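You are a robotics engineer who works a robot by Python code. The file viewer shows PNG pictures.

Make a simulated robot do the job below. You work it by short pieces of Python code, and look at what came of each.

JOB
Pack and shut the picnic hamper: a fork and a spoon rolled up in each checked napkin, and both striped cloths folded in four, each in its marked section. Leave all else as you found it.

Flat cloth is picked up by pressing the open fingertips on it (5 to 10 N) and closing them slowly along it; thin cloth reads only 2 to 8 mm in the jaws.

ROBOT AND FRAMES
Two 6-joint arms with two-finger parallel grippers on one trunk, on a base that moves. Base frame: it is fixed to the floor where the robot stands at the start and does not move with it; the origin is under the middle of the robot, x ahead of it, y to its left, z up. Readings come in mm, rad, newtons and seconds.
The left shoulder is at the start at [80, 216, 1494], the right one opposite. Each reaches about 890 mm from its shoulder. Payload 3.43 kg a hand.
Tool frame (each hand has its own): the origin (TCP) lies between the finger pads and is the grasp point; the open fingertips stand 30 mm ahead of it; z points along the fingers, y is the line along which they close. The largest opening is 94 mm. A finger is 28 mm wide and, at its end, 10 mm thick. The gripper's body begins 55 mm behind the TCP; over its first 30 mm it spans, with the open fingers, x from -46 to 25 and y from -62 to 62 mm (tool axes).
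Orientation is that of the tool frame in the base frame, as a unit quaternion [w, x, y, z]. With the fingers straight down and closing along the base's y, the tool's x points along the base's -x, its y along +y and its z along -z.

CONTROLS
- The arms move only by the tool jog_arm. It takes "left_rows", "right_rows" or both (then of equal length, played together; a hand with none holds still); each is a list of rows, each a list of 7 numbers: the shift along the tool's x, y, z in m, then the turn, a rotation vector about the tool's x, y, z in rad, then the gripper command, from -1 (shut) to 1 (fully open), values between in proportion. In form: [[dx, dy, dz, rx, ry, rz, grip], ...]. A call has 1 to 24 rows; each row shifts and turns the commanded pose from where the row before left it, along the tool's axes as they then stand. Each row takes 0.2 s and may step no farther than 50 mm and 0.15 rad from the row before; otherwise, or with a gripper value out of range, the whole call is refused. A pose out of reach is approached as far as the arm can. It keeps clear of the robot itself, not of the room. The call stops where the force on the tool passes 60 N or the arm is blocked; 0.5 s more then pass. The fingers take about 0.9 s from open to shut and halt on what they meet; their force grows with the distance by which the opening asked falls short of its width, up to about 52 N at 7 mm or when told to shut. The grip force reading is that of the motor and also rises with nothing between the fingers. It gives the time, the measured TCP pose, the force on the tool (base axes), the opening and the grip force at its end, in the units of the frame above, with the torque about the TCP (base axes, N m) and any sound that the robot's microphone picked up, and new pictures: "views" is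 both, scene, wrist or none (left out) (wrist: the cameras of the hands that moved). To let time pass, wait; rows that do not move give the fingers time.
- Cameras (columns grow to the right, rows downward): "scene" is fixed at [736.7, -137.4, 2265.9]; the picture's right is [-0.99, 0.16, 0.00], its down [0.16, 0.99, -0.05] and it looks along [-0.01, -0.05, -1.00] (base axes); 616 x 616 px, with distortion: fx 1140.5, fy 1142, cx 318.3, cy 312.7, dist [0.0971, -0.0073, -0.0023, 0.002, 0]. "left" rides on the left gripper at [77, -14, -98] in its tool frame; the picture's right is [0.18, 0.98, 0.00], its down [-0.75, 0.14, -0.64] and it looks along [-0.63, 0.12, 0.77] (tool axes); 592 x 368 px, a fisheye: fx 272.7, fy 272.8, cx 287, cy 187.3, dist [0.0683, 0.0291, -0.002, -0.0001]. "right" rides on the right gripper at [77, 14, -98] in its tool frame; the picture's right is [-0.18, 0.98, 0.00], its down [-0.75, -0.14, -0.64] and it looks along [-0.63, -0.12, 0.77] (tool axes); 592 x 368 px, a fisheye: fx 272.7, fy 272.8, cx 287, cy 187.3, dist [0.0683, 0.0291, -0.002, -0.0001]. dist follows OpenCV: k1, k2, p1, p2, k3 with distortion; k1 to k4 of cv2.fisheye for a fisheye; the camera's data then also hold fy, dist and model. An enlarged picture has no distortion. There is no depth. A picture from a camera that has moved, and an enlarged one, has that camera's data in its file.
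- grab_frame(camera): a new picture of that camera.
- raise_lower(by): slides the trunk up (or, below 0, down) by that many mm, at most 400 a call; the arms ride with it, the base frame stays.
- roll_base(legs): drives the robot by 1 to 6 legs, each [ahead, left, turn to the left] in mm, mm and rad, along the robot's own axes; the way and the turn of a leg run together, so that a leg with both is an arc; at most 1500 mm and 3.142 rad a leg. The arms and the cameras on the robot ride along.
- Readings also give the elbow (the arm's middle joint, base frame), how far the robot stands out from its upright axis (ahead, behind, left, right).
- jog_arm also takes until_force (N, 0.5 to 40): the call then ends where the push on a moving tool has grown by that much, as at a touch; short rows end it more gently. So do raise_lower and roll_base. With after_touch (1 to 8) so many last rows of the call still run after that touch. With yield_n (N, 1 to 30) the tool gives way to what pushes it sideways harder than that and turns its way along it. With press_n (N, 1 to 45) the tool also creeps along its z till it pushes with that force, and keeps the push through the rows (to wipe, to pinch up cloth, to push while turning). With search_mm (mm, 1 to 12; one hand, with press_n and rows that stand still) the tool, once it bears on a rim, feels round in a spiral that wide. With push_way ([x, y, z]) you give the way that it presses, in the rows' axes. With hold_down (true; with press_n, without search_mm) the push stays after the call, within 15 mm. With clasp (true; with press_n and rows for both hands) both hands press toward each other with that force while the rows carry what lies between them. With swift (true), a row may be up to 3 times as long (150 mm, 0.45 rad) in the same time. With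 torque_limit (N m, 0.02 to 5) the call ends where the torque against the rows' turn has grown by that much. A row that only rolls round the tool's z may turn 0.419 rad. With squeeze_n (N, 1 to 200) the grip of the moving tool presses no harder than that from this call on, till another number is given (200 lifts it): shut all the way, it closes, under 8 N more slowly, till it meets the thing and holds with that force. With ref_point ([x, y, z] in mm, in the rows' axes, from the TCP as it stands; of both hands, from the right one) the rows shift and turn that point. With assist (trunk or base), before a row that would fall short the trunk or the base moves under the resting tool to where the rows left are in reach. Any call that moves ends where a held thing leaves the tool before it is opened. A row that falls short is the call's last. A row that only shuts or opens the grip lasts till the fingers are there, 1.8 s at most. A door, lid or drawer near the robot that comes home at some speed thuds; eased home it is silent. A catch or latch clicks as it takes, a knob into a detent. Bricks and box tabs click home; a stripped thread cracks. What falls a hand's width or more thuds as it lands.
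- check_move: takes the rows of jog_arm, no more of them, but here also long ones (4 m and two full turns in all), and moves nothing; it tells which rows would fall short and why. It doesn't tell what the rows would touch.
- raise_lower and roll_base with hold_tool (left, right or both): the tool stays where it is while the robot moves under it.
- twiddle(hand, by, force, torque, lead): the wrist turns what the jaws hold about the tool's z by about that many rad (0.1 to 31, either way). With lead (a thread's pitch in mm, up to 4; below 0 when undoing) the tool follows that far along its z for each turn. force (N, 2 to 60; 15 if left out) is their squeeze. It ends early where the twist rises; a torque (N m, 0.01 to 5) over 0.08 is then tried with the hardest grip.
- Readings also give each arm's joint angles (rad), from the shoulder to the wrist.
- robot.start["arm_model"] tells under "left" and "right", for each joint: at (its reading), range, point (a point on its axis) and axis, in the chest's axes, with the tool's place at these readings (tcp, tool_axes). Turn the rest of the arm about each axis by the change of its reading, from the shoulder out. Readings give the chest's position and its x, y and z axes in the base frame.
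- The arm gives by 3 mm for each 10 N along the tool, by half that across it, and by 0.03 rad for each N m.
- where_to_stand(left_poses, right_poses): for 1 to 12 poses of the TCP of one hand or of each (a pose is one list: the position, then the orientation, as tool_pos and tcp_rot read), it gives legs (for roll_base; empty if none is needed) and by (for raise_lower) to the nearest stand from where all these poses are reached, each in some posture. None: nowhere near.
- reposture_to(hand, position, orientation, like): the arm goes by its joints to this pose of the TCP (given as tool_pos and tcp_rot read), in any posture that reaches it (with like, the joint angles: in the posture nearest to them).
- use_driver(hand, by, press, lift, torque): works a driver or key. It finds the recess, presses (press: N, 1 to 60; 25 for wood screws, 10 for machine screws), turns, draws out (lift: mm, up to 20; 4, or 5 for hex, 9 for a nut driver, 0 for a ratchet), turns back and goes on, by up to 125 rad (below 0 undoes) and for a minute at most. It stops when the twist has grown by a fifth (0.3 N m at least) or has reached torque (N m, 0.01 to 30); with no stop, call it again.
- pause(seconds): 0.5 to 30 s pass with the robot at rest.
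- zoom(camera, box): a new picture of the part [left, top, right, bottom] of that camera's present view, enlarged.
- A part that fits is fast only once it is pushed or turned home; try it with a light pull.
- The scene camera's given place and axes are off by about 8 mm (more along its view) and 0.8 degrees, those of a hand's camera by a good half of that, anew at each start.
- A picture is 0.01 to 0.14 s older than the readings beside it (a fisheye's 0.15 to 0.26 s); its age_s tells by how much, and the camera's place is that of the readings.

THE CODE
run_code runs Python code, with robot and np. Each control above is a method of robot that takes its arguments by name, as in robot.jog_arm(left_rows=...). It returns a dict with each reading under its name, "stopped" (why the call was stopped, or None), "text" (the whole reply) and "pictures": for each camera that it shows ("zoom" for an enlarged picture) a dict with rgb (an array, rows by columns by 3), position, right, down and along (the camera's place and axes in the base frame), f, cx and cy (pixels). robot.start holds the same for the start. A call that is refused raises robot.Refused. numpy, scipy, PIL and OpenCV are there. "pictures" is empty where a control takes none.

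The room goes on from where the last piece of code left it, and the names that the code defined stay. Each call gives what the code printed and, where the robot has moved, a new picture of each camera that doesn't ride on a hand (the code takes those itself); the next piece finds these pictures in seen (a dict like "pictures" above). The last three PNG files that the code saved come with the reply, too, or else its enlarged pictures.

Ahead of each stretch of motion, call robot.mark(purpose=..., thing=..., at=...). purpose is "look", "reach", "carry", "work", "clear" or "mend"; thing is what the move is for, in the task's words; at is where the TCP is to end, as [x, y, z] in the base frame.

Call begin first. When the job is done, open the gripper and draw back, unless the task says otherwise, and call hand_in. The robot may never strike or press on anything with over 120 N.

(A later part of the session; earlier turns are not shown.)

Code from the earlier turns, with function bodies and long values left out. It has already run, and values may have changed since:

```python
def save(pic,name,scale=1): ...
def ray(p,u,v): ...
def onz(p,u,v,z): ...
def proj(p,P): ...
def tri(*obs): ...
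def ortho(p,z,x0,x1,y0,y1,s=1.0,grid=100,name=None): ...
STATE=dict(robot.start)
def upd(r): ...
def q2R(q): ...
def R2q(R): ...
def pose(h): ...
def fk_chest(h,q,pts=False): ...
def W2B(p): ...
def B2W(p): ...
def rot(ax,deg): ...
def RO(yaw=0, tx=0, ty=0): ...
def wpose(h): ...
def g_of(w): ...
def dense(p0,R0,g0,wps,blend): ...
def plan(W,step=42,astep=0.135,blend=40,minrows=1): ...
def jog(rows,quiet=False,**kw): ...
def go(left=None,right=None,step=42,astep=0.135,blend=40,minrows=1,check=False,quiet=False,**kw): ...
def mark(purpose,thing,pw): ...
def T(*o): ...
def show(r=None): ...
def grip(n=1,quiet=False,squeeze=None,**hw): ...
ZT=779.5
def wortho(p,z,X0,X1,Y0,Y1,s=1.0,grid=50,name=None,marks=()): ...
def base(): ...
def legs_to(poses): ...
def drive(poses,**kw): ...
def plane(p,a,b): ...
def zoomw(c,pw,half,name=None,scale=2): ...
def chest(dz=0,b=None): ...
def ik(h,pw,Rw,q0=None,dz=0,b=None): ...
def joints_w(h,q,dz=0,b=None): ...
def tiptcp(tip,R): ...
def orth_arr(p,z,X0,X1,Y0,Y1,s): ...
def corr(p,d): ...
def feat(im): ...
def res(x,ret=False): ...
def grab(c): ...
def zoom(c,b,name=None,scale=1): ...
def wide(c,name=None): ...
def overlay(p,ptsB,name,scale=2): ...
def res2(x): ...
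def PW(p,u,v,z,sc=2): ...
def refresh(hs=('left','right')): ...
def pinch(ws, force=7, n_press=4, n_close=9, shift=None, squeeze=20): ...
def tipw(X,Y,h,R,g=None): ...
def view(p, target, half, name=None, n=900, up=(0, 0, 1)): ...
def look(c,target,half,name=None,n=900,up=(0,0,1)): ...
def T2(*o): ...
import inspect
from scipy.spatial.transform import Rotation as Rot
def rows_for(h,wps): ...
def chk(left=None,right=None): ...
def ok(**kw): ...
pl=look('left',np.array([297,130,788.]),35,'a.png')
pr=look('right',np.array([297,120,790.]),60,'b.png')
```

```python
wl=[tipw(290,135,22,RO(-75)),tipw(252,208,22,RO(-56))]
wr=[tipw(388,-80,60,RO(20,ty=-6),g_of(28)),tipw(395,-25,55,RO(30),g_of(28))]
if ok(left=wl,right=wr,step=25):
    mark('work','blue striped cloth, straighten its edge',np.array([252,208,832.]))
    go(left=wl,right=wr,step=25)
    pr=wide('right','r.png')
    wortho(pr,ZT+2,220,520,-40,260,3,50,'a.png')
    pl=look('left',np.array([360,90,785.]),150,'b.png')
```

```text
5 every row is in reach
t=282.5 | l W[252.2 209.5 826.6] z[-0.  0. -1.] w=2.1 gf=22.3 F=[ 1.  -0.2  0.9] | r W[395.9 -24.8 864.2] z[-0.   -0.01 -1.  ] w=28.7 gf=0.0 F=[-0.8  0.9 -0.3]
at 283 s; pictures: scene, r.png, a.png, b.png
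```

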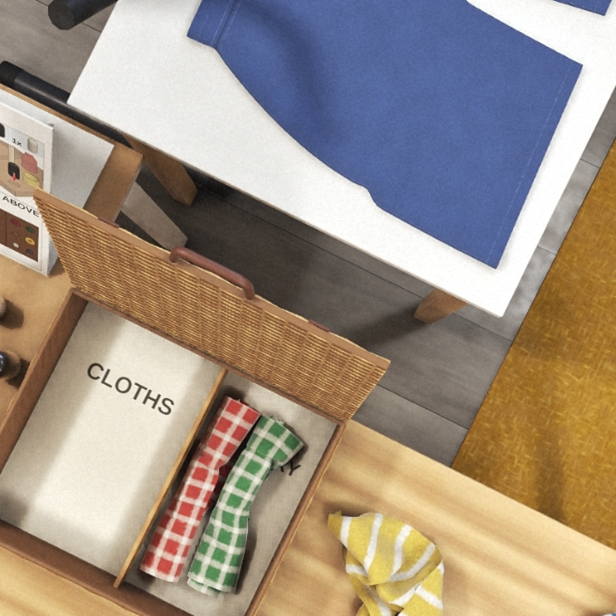

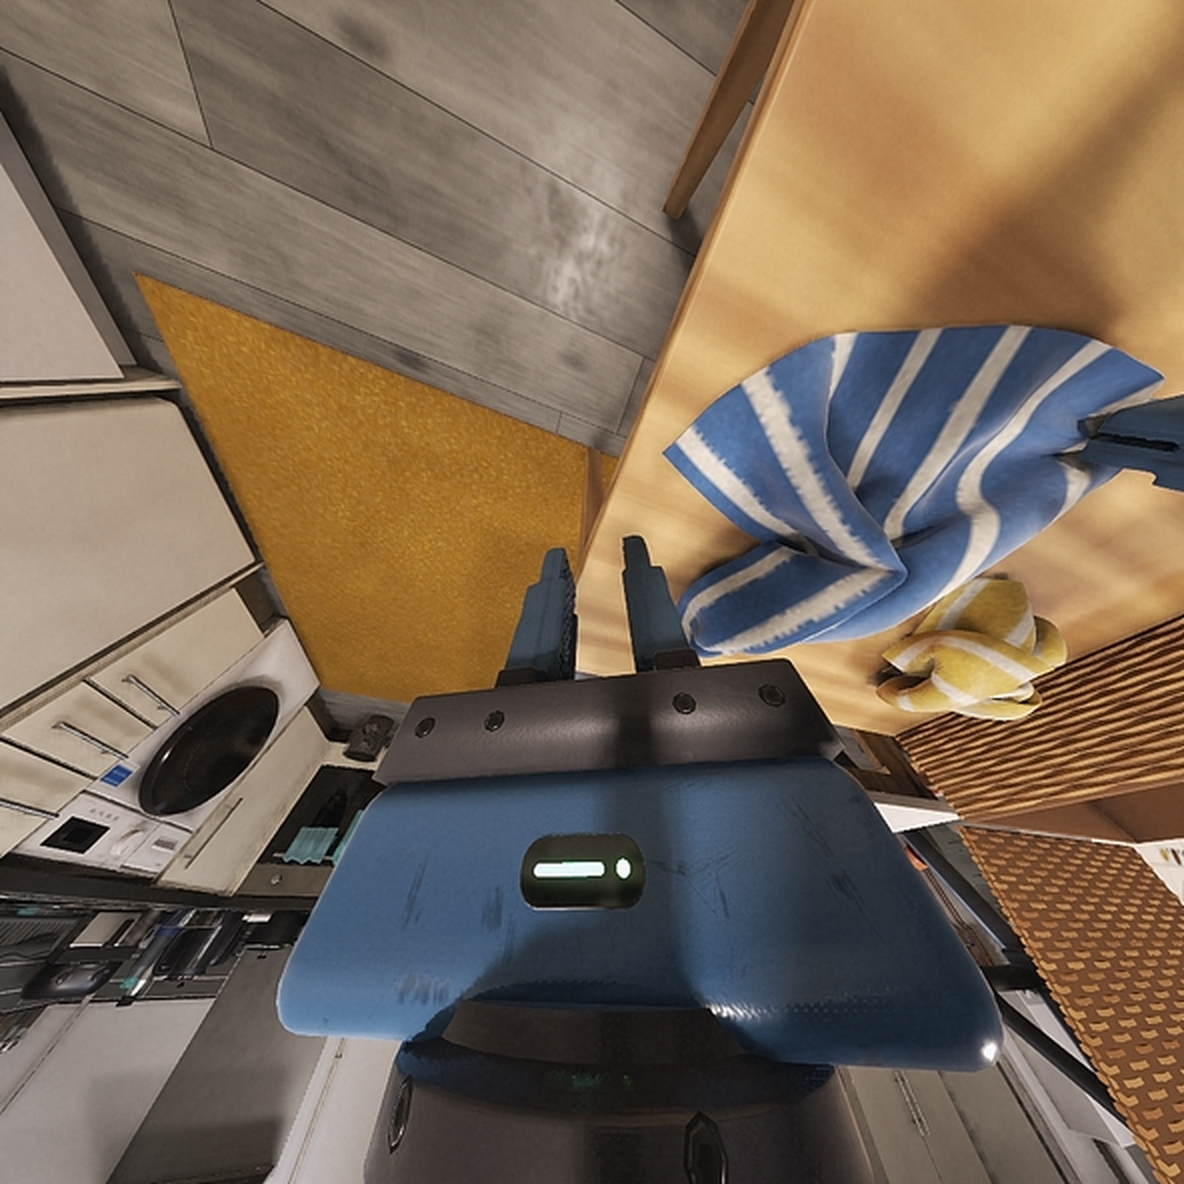

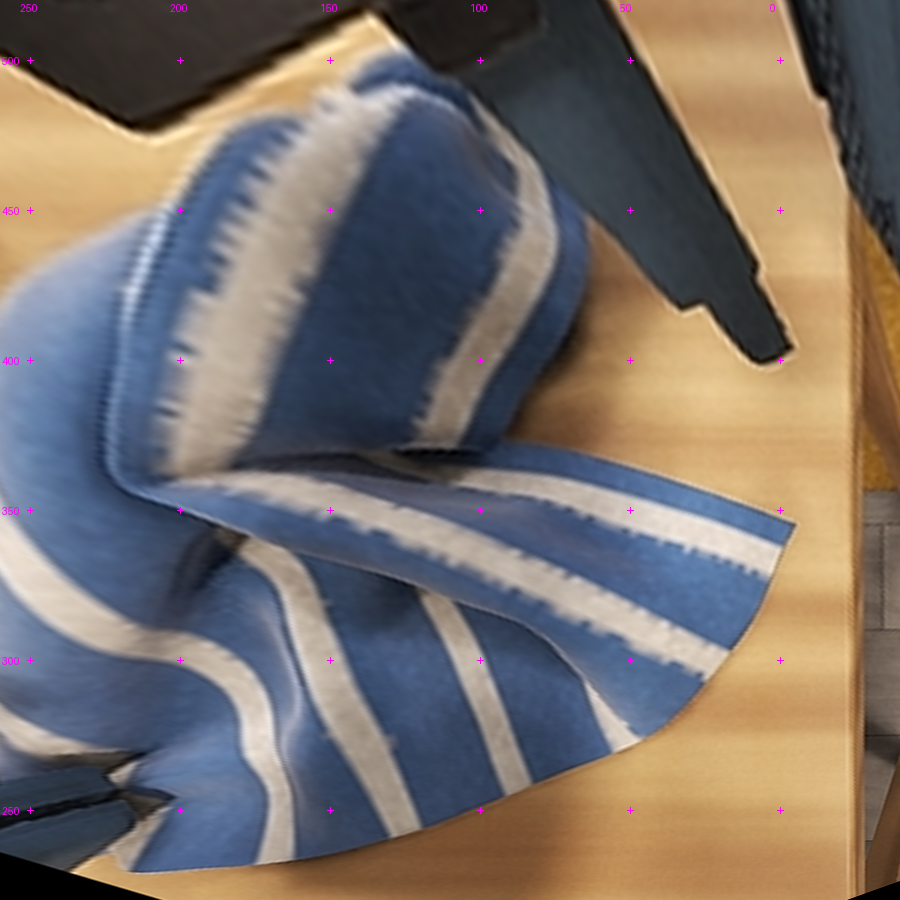

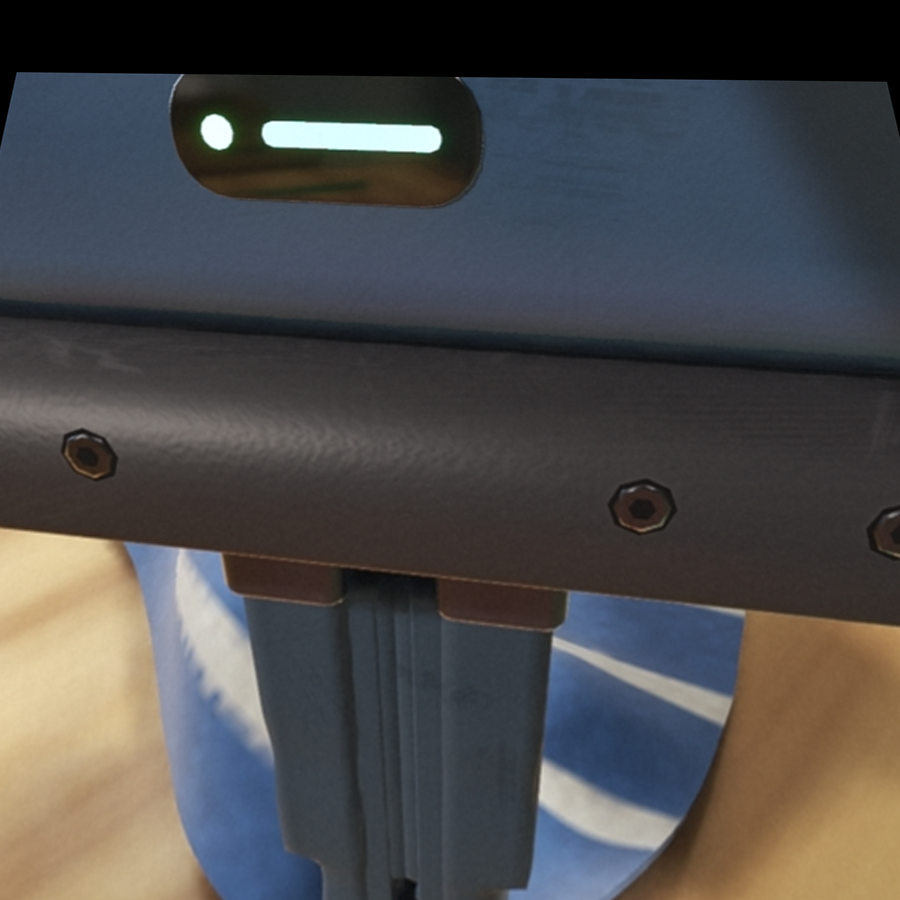

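```python
p=look('right',np.array([340,15,782.]),60,None,up=(1,0,0))
wortho(p,ZT+2,290,400,-40,80,6,10,'a.png')
print(STATE['chest position'])
print(ik('right',*tipw(339,21,0,RO(-20))[:2]))
ok(right=[tipw(345,15,25,RO(-12),g_of(28)),tipw(339.5,21,5,RO(-20),g_of(28))])
```

```text
[1100.2, 635.1, 1196.1]
(array([ 0.25454093,  0.57180671,  0.        ,  1.44260344, -0.00026132,
       -2.00713   ,  0.05523094]), 2.1451594293441167)
7 right hand would fall short: row 3, 4, 5 (row 3: joint 5 at its end (1 is at the shoulder); short by 13.0 mm and 0.122 rad; the last pose is in reach with the trunk moved by 50.0 mm; with assist the robot looks for a place from which the rows are in reach)
at 283 s; pictures: scene, a.png
```

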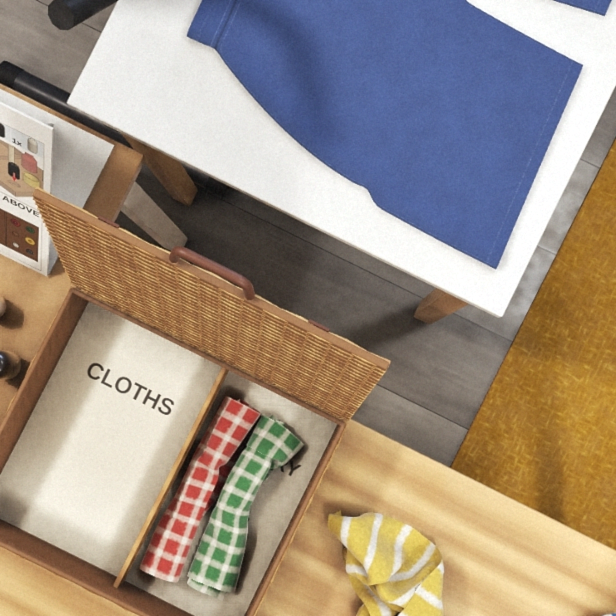

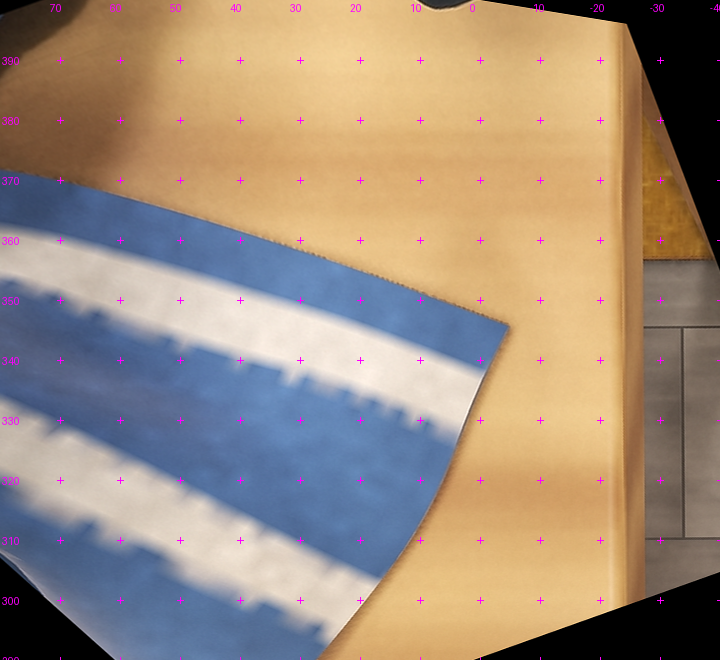

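```python
mark('reach','blue striped cloth, second corner',np.array([339.5,21,812.]))
upd(robot.raise_lower(by=120,hold_tool='both')); show()
wr=[tipw(348,14,32,RO(-12),g_of(28)),tipw(339.5,21,6,RO(-20),g_of(28))]
if ok(right=wr,step=25,blend=15):
    go(right=wr,step=25,blend=15)
    p=look('right',np.array([340,15,782.]),60,None,up=(1,0,0))
    wortho(p,ZT+2,290,400,-40,80,6,10,'a.png')
```

```text
t=285.0 | l W[252.3 209.3 826. ] z[-0.  0. -1.] w=2.1 gf=22.3 F=[ 0.8  0.8 -0.6] | r W[395.3 -24.7 863.4] z[-0.   -0.01 -1.  ] w=28.7 gf=0.1 F=[0.  1.4 0.2] 
7 every row is in reach
t=286.8 | l W[252.3 209.2 826.7] z[-0.  0. -1.] w=2.1 gf=22.3 F=[ 0.8  0.7 -0.3] | r W[338.7  21.7 816.3] z[ 0.  0. -1.] w=28.7 gf=0.1 F=[ 0.4 -0.1  0.6]
at 287 s; pictures: scene, a.png
```

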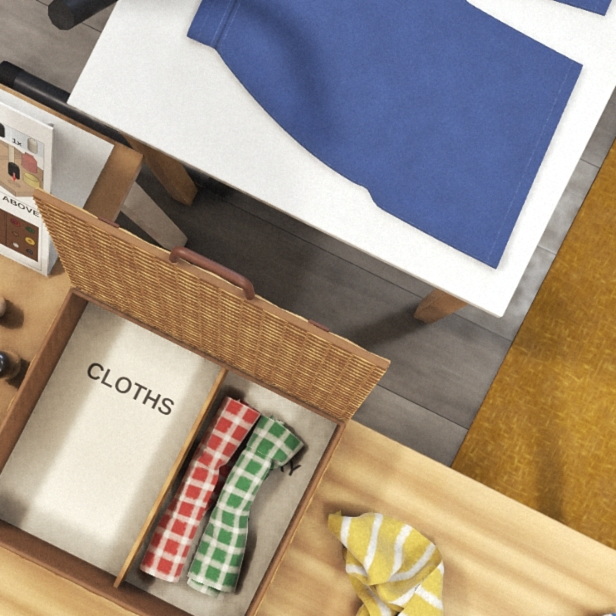

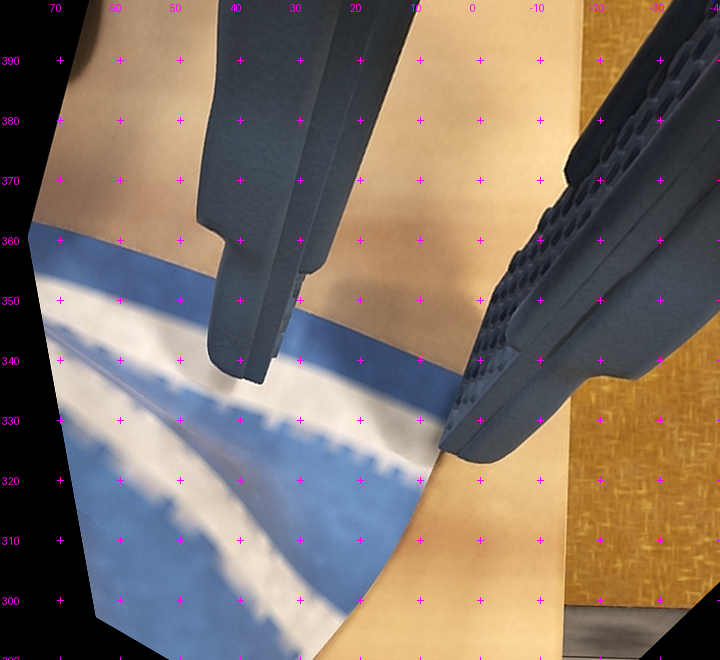

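```python
p=look('right',np.array([340,15,782.]),60,None,up=(1,0,0))
wortho(p,ZT+2,290,400,-40,80,6,10,'a.png')
```

```text
at 287 s; pictures: a.png
```

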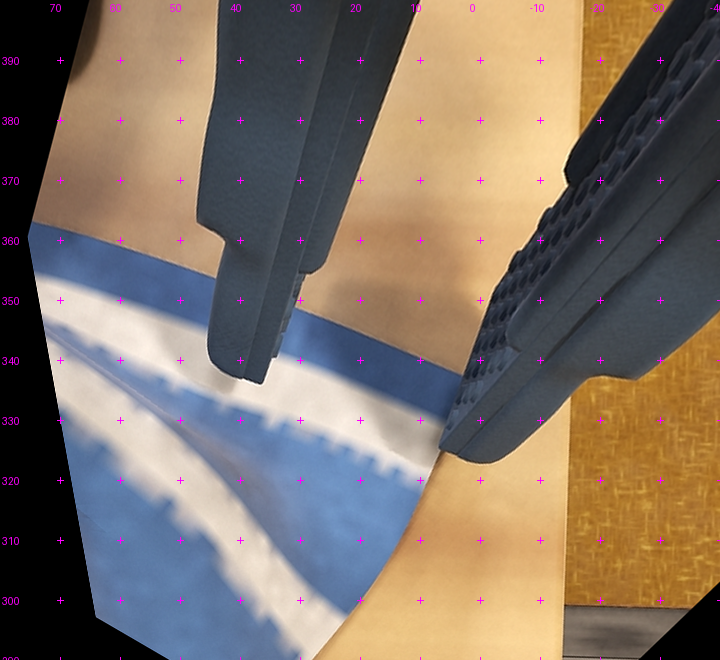

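```python
upd(robot.pause(seconds=0.5)); show()
p=look('right',np.array([340,15,782.]),60,None,up=(1,0,0))
wortho(p,ZT+2,290,400,-40,80,6,10,'a.png')
```

```text
t=287.3 | l W[252.4 209.3 826.6] z[-0.  0. -1.] w=2.1 gf=22.0 F=[ 0.8  0.7 -0.3] | r W[338.9  21.5 816.7] z[ 0.  0. -1.] w=28.7 gf=0.0 F=[ 0.4 -0.1  0.5]
at 287 s; pictures: scene, a.png
```

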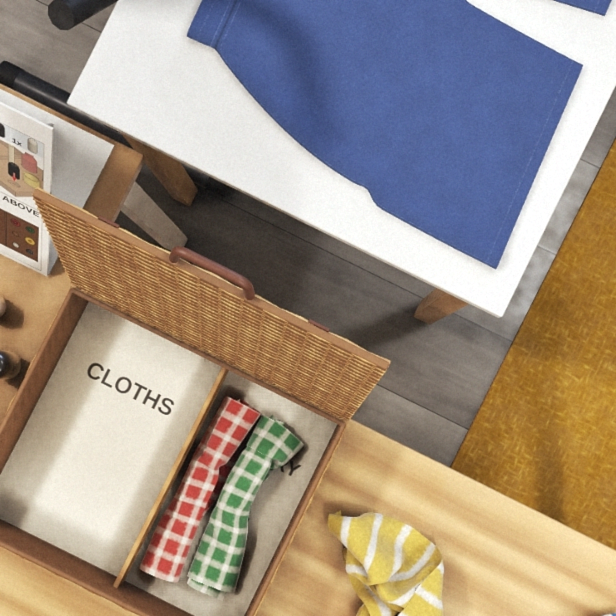

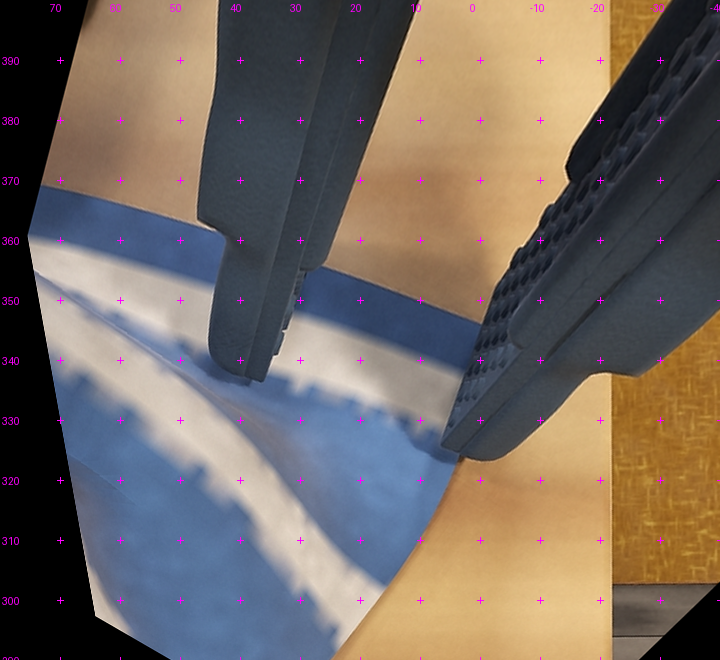

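```python
mark('work','blue striped cloth, second corner',np.array([339,21.5,811.]))
pinch({'right':28},n_press=3,n_close=4)
pr=look('right',np.array([339,21,788.]),45,'b.png')
```

```text
t=295.7 | l W[251.5 209.8 827.2] z[ 0.  0. -1.] w=2.1 gf=22.6 F=[ 0.8  0.6 -0.3] | r W[340.   21.  811.2] z[ 0.01  0.   -1.  ] w=0.0 gf=0.2 F=[-1.7  1.5  7.3] 
   {'left_mean force': [0.08, -1.03, -0.36], 'right_mean force': [1.37, 1.31, 6.59]}
at 296 s; pictures: scene, b.png
```

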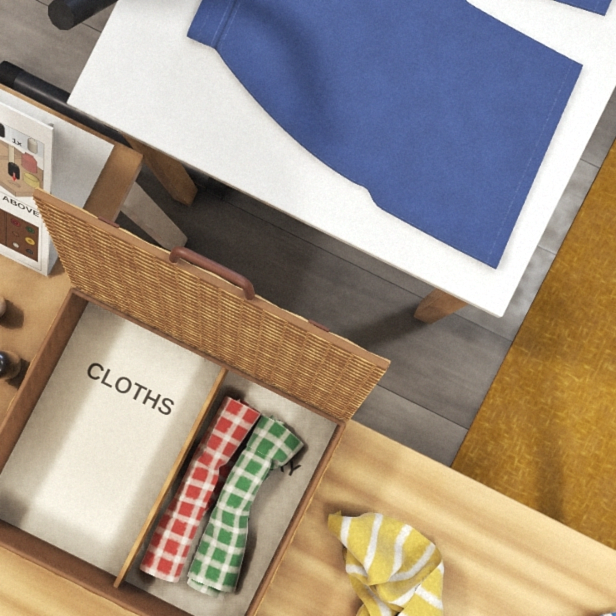

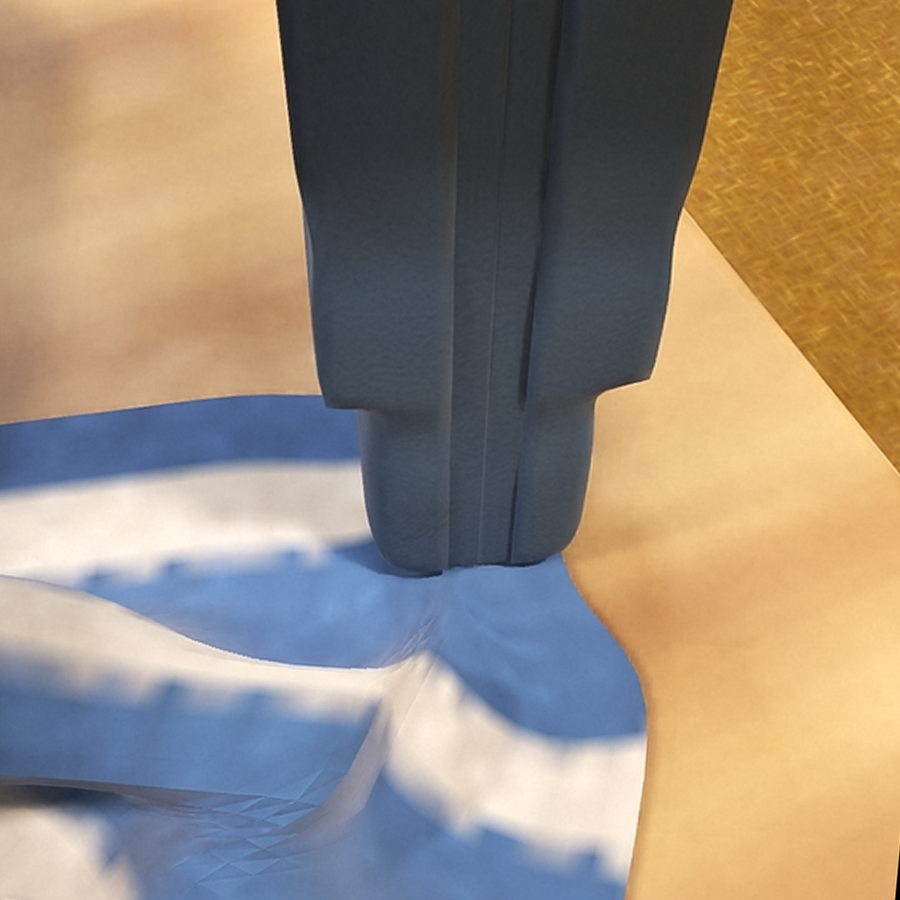

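```python
mark('mend','blue striped cloth, second corner',np.array([339,21.5,825.]))
go(right=[(np.array([340,21.5,828.]),RO(-20))],step=10)
upd(robot.pause(seconds=0.5)); show()
pr=look('right',np.array([339,21,788.]),60,'b.png')
wortho(pr,ZT+2,290,400,-40,80,6,10,'a.png')
```

```text
t=296.6 | l W[251.9 209.6 827.1] z[ 0.  0. -1.] w=2.1 gf=22.2 F=[-1.4 -0.3 -0.7] | r W[339.3  21.7 824.9] z[-0.01 -0.   -1.  ] w=0.0 gf=0.0 F=[-0.7  1.6 -0.7] 
t=297.1 | l W[251.9 209.6 827. ] z[-0.  0. -1.] w=2.1 gf=22.4 F=[-1.4 -0.4 -0.8] | r W[339.5  21.8 825.3] z[-0.01 -0.   -1.  ] w=0.0 gf=0.1 F=[-0.6  1.8 -0.7]
at 297 s; pictures: scene, b.png, a.png
```

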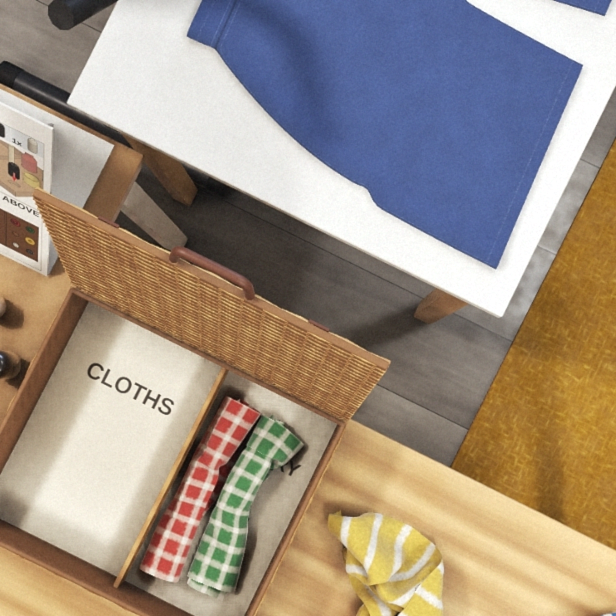

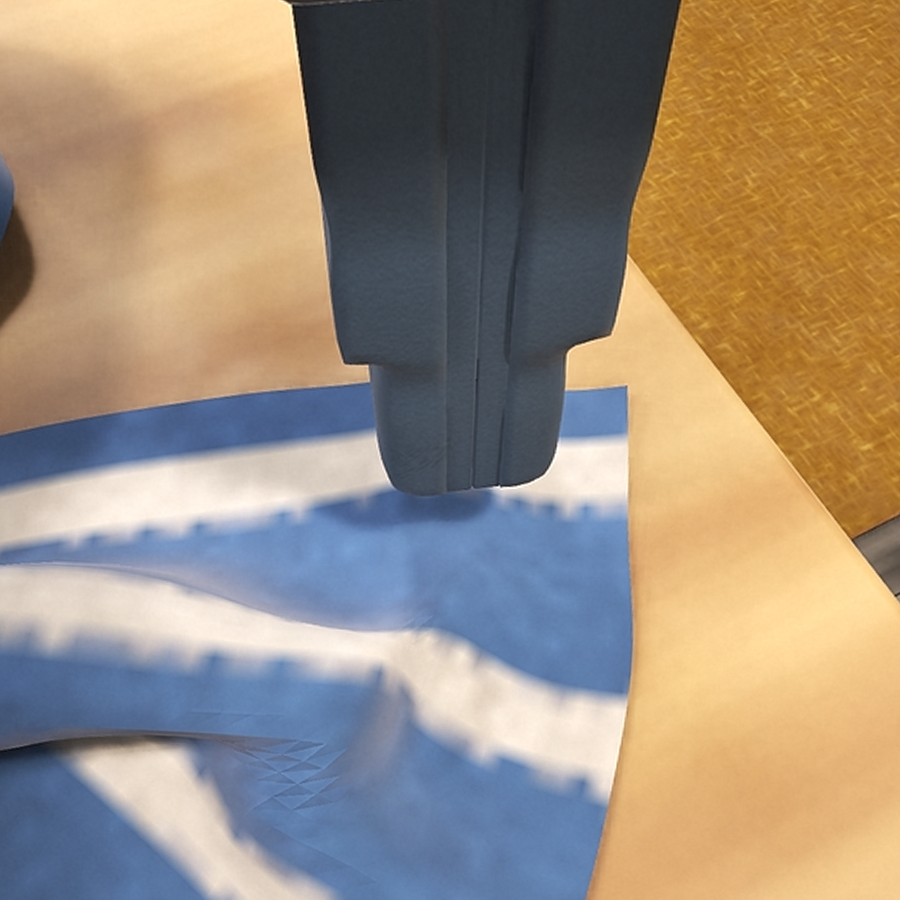

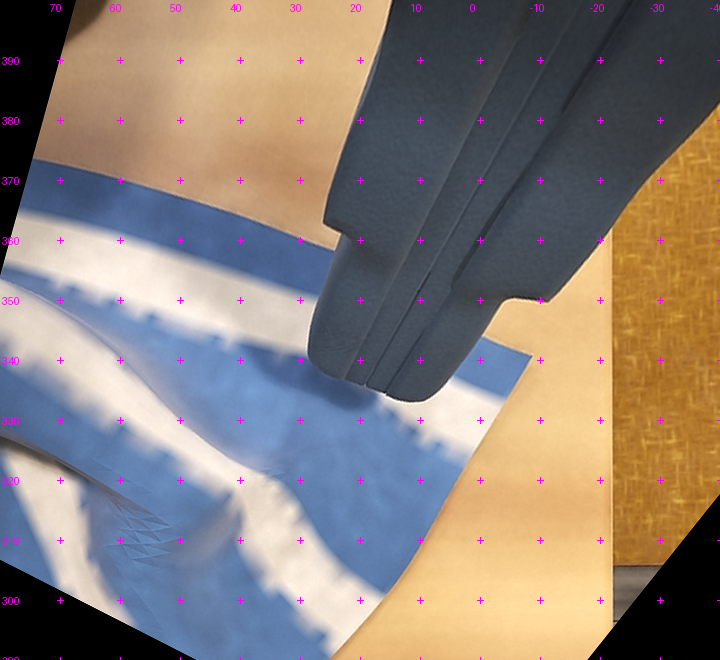

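```python
go(right=[(np.array([339.8,24.5,822.]),RO(-26),g_of(43)),(np.array([339.8,24.5,816.]),RO(-27),g_of(43))],step=5,blend=2)
def pinch2(ws,force=8.5,n_press=2,n_close=5,squeeze=20):
    kw={}
    for h,w in ws.items():
        rows=[[0,0,0,0,0,0,g_of(w)]]*n_press+[[0,0,0,0,0,0,float(g)] for g in np.linspace(g_of(w),-1,n_close+1)[1:]]
        kw[h+'_rows']=rows
    return kw
pinch({'right':43},force=9,n_press=3,n_close=6)
pr=look('right',np.array([339,21,788.]),45,'b.png')
```

```text
t=298.0 | l W[252.1 209.4 826.8] z[-0.  0. -1.] w=2.1 gf=23.1 F=[-1.4 -0.4 -0.7] | r W[339.7  24.2 815.9] z[ 0.  0. -1.] w=42.7 gf=0.1 F=[-1.3  1.8  2.2] 
t=307.4 | l W[251.4 209.9 827.3] z[ 0.  0. -1.] w=2.1 gf=22.3 F=[ 0.4 -0.1 -1.5] | r W[340.3  24.4 811.1] z[ 0. -0. -1.] w=2.4 gf=26.1 F=[-1.3  3.2  8.9] 
   {'left_mean force': [0.17, 0.34, -1.3], 'right_mean force': [2.54, 0.82, 8.27]}
at 307 s; pictures: scene, b.png
```

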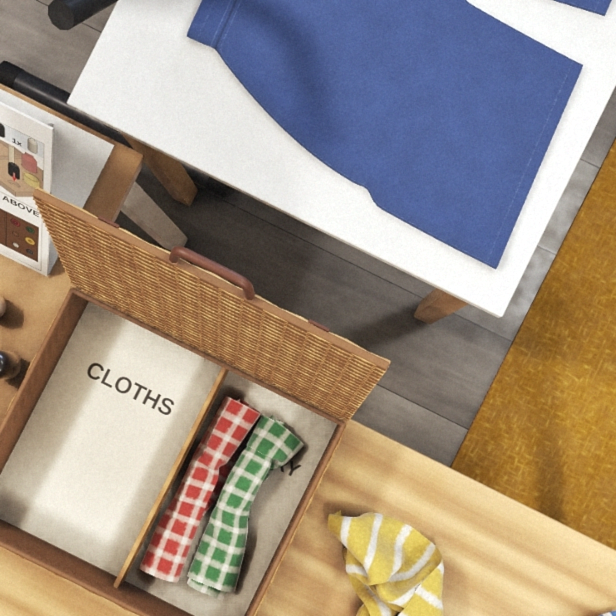

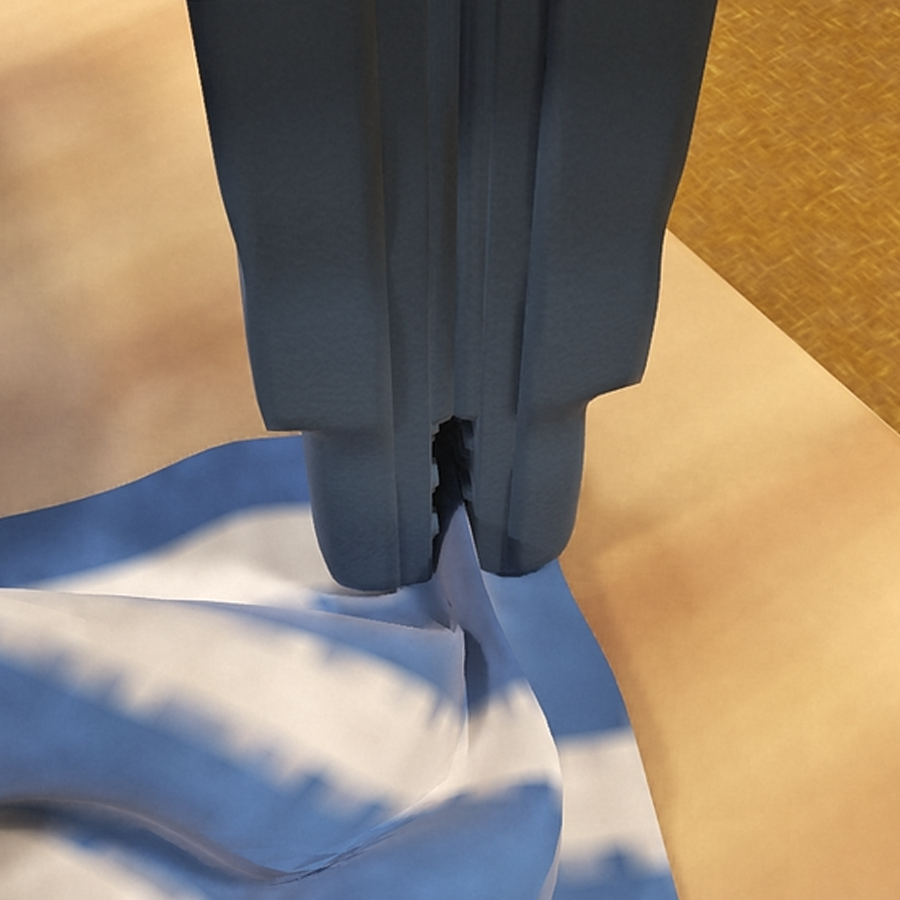

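```python
mark('carry','blue striped cloth, lift it to hang open',np.array([270,460,1140.]))
upd(robot.raise_lower(by=min(188,STATE['trunk travel left (down, up)'][1]-2))); show()
wl=[tipw(240,290,290,RO(-76,ty=-14)),tipw(262,380,335,RO(-88,ty=-24)),tipw(280,460,340,RO(-90,ty=-25))]
wr=[tipw(290,58,276,RO(-62,ty=-14)),tipw(268,138,321,RO(-84,ty=-24)),tipw(280,217,326,RO(-90,ty=-25))]
if ok(left=wl,right=wr,step=36):
    go(left=wl,right=wr,step=36)
    upd(robot.pause(seconds=0.6)); show()
    pl=wide('left','l.png'); pr=wide('right','r.png')
```

```text
t=310.2 | l W[ 252.2  208.9 1014.3] z[-0.  0. -1.] w=2.1 gf=22.6 F=[ 1.9  0.8 -1.8] | r W[340.1  24.3 993.5] z[ 0. -0. -1.] w=2.4 gf=25.8 F=[-0.1  0.9  0.3] 
11 every row is in reach
t=313.1 | l W[ 267.1  462.2 1147.1] z[ 0.42  0.   -0.91] w=2.1 gf=22.1 F=[ 0.4 -3.5  0.7] | r W[ 266.5  219.  1134.8] z[ 0.42  0.01 -0.91] w=2.4 gf=26.2 F=[-4.   2.7  0.8] 
t=313.8 | l W[ 267.   460.8 1147.4] z[ 0.42  0.01 -0.91] w=2.1 gf=22.3 F=[-0.5 -2.7  1.7] | r W[ 266.8  217.5 1134.6] z[ 0.42  0.01 -0.91] w=2.4 gf=25.9 F=[-3.9  2.7  1. ]
at 315 s; pictures: scene, l.png, r.png
```

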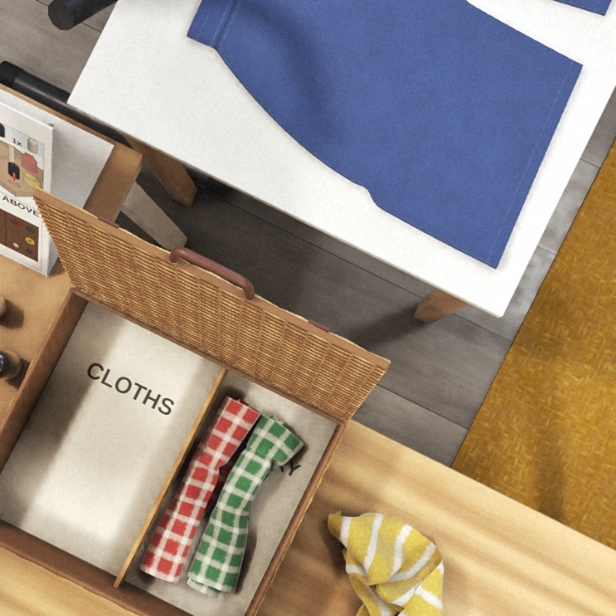

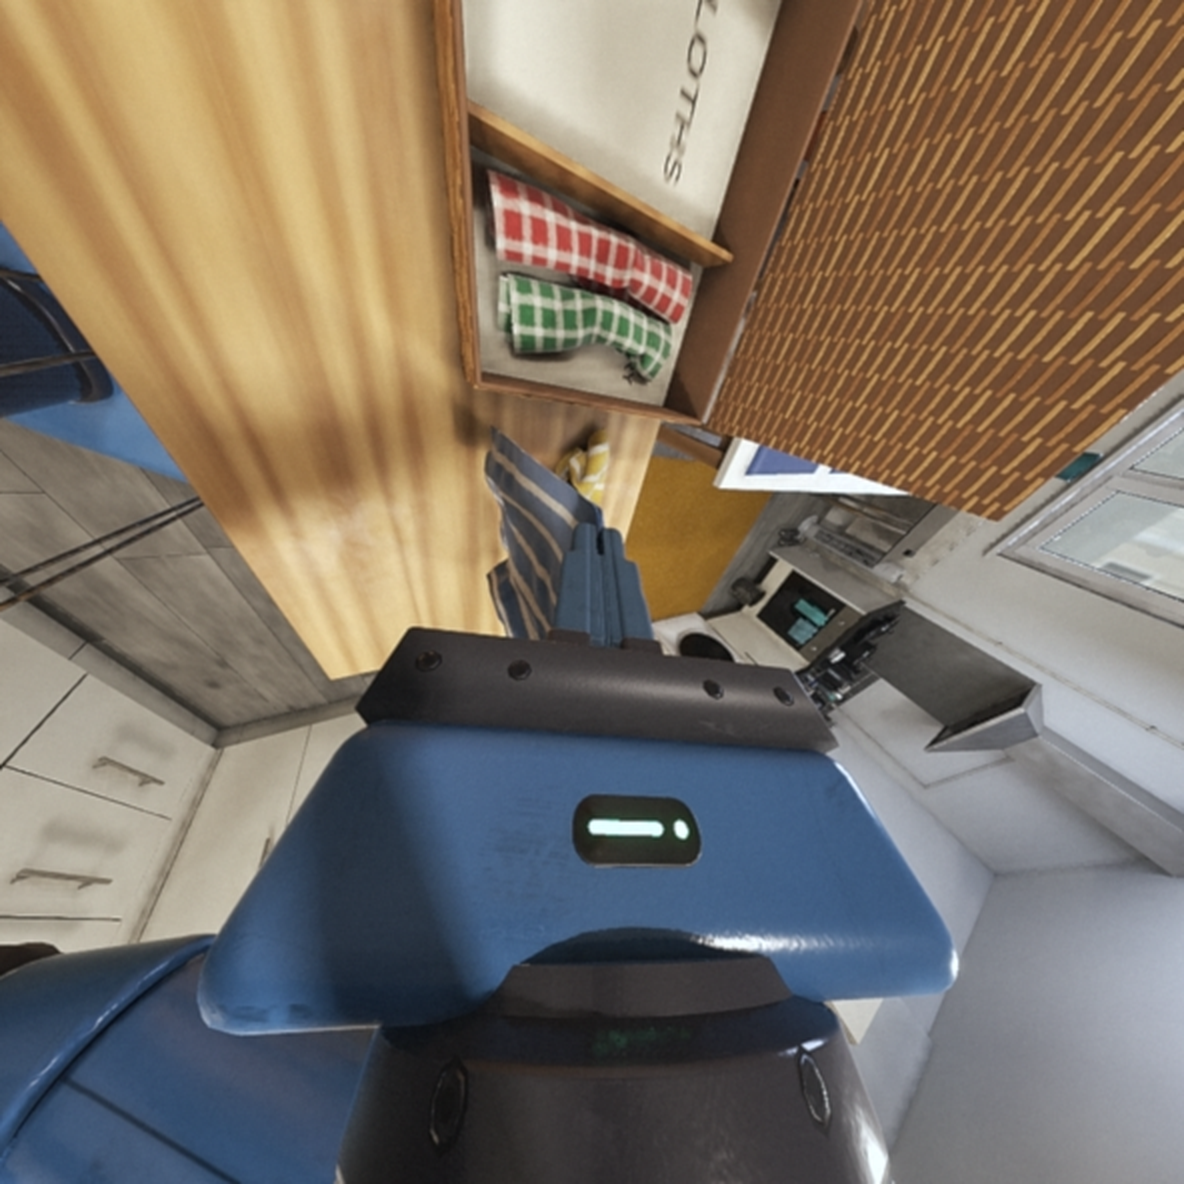

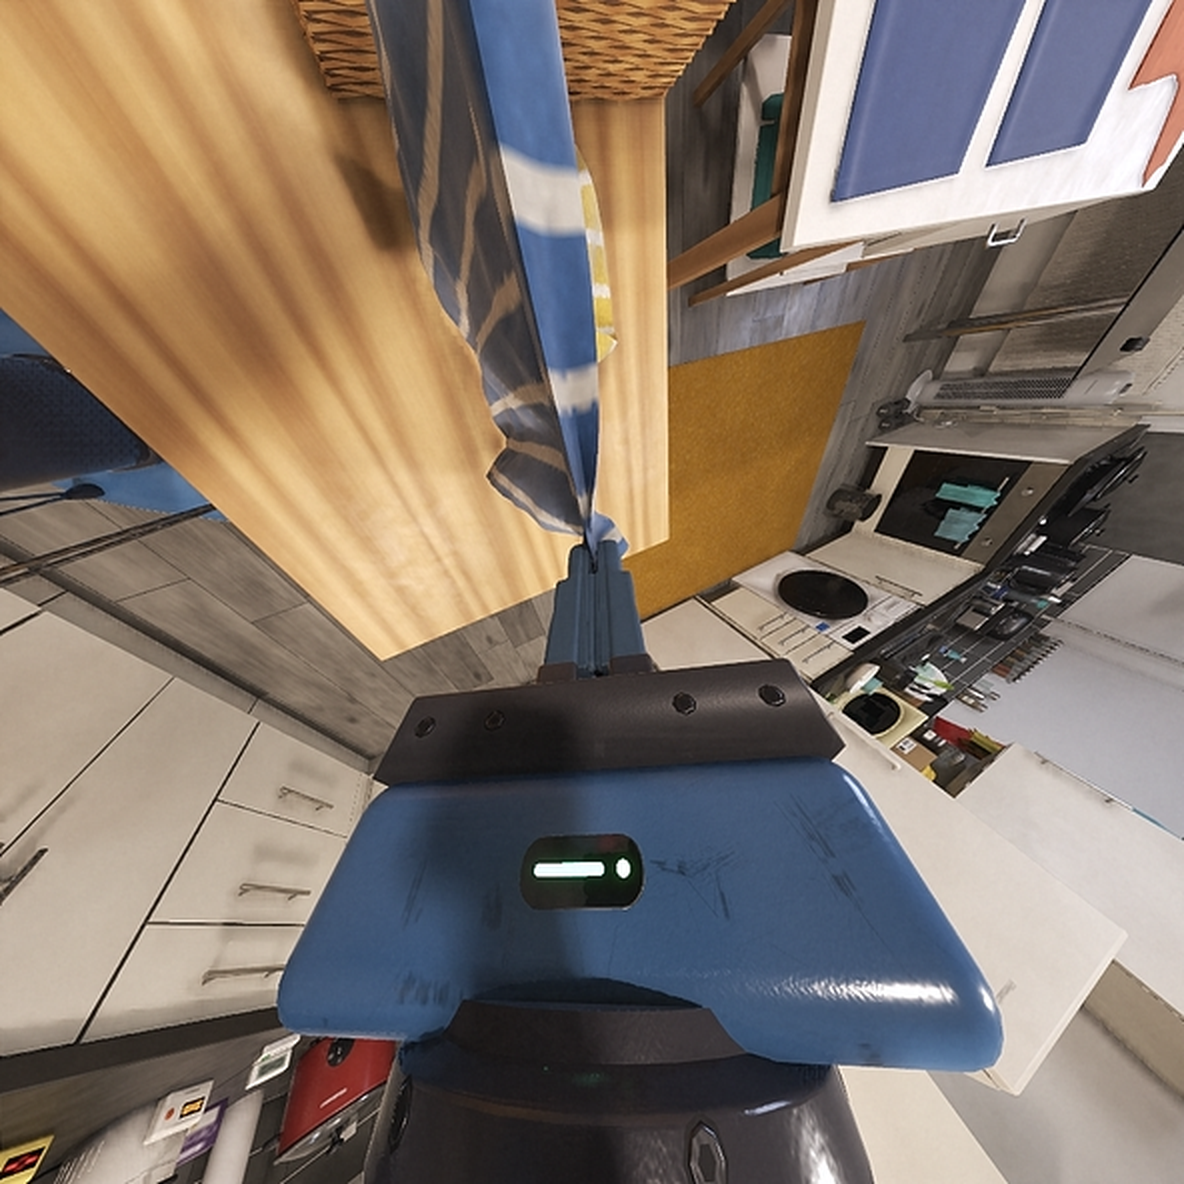

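```python
print(T2((pl,488,575),(pr,487,478)))
a=look('left',np.array([285,345,900.]),150,'a.png')
b=look('right',np.array([285,300,900.]),150,'b.png',up=(1,0,0))
# left-bottom corner on plane Y=476
o,d=None,None
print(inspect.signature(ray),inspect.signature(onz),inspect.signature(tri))
for z in (840,860,880,900): print(z,PW(pl,493,427,z).round())
```

```text
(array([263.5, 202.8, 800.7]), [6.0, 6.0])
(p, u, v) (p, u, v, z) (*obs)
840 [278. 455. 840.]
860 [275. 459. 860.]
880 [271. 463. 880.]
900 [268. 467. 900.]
at 316 s; pictures: a.png, b.png
```

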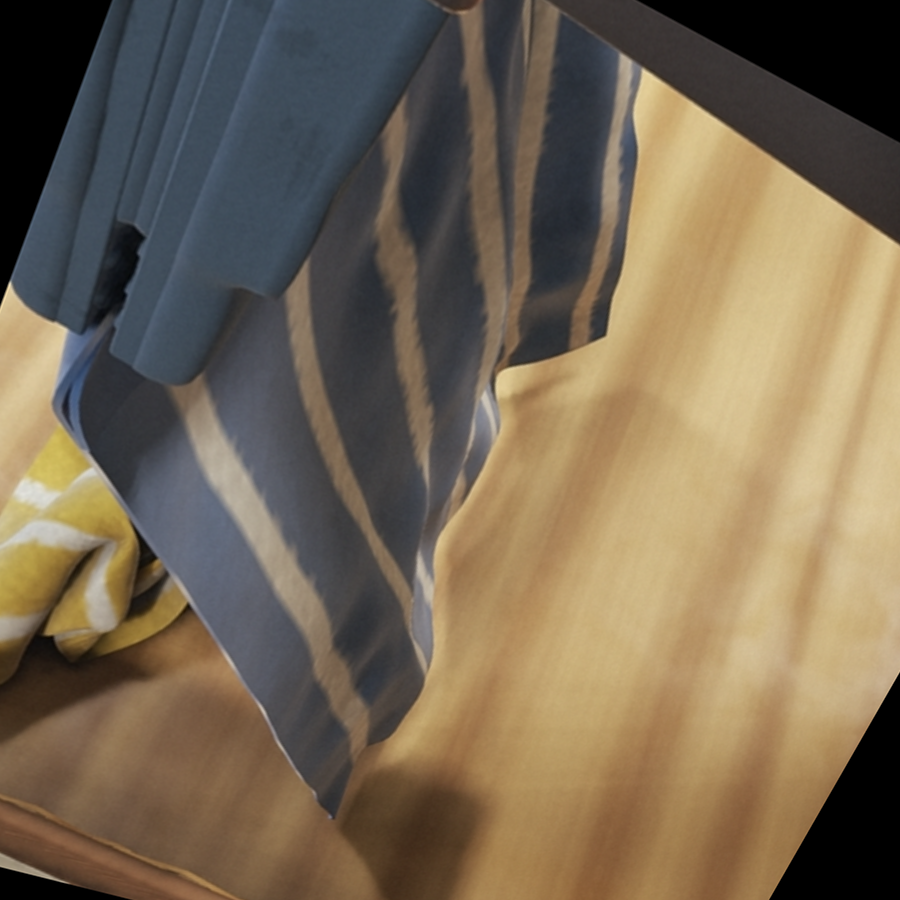

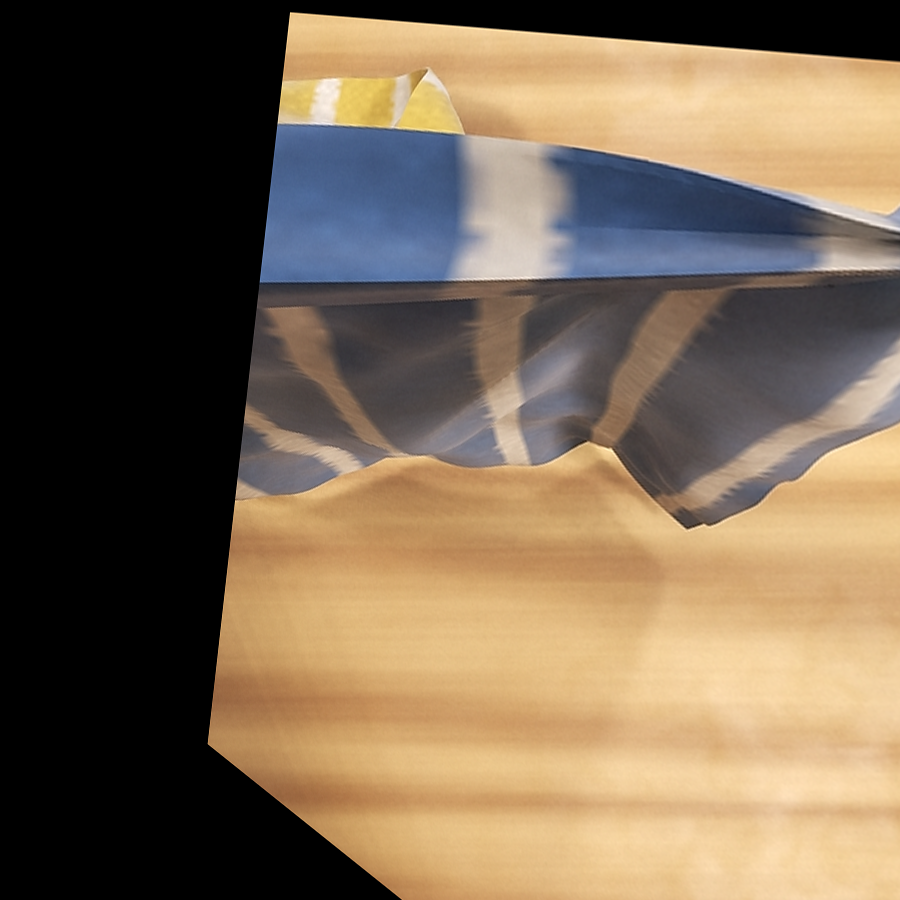

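```python
def T1(*o):
    return T2(*[(p,u*2,v*2) for p,u,v in o])
print(T1((a,607,335),(b,688,528)))
print(T1((a,578,345),(b,665,510)))
print(T1((a,507,367),(b,601,443)))
for z in (790,800,810,820): print(z,PW(a,333,819,z,sc=1).round(), PW(a,607,335,z,sc=1).round(), PW(b,688,528,z,sc=1).round())
```

```text
(array([265.4, 197.9, 794.3]), [0.7, 0.7])
(array([274.9, 207.5, 793.2]), [0.8, 0.8])
(array([302.1, 235.4, 798.3]), [1.0, 1.0])
790 [291. 448. 790.] [265. 195. 790.] [266. 197. 790.]
800 [289. 450. 800.] [264. 202. 800.] [266. 199. 800.]
810 [287. 452. 810.] [263. 210. 810.] [265. 201. 810.]
820 [285. 454. 820.] [261. 218. 820.] [264. 204. 820.]
at 316 s; pictures: none, as the robot has not moved
```

```python
def tilt_n(yaw,phi,t):
    # tilt t (deg, + = fingers point along n) about the held edge
    ax=np.array([-np.sin(np.radians(phi)),np.cos(np.radians(phi)),0.])
    return Rot.from_rotvec(-ax*np.radians(t)).as_matrix()@RO(yaw)
print(tilt_n(-90,0,25)[:,2],RO(-90,ty=-25)[:,2])
for (X,Y,phi) in [(76,386,15),(90,420,12),(100,460,0),(80,460,0),(60,460,0)]:
    for t in (10,20):
        ph=np.radians(phi); u=np.array([np.sin(ph),-np.cos(ph)])
        r_=np.array([X,Y])+243*u
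        s=chk([tipw(X,Y,330,tilt_n(-90+phi,phi,t))],[tipw(*r_,316,tilt_n(-90+phi,phi,t))])
        print(X,Y,phi,t,s[:150].replace('\n',' | '))
```

```text
[ 0.42261826  0.         -0.90630779] [ 0.42261826  0.         -0.90630779]
76 386 15 10 left hand would fall short: row 1 (row 1: joint 5 at its end (1 is at the shoulder); short by 144.0 mm and 0.262 rad; no clear posture reaches the las
76 386 15 20 left hand would fall short: row 1 (row 1: joint 5 at its end (1 is at the shoulder); short by 108.0 mm and 0.14 rad; no clear posture reaches the last
90 420 12 10 left hand would fall short: row 1 (row 1: joint 5 at its end (1 is at the shoulder); short by 125.0 mm and 0.209 rad; no clear posture reaches the las
90 420 12 20 left hand would fall short: row 1 (row 1: joint 5 at its end (1 is at the shoulder); short by 83.0 mm and 0.087 rad; no clear posture reaches the last
100 460 0 10 left hand would fall short: row 1 (row 1: joint 5 at its end (1 is at the shoulder); short by 108.0 mm and 0.157 rad; no clear posture reaches the las
100 460 0 20 left hand would fall short: row 1 (row 1: joint 5 at its end (1 is at the shoulder); short by 11.0 mm and 0.017 rad; no clear posture reaches the last
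80 460 0 10 left hand would fall short: row 1 (row 1: joint 5 at its end (1 is at the shoulder); short by 125.0 mm and 0.157 rad; no clear posture reaches the las
80 460 0 20 left hand would fall short: row 1 (row 1: joint 3, 5 at its end (1 is at the shoulder); short by 13.0 mm and 0.017 rad; no clear posture reaches the l
60 460 0 10 left hand would fall short: row 1 (row 1: joint 5 at its end (1 is at the shoulder); short by 138.0 mm and 0.175 rad; no clear posture reaches the las
60 460 0 20 left hand would fall short: row 1 (row 1: joint 3, 5 at its end (1 is at the shoulder); short by 22.0 mm and 0.017 rad; no clear posture reaches the l
at 316 s; pictures: scene
```

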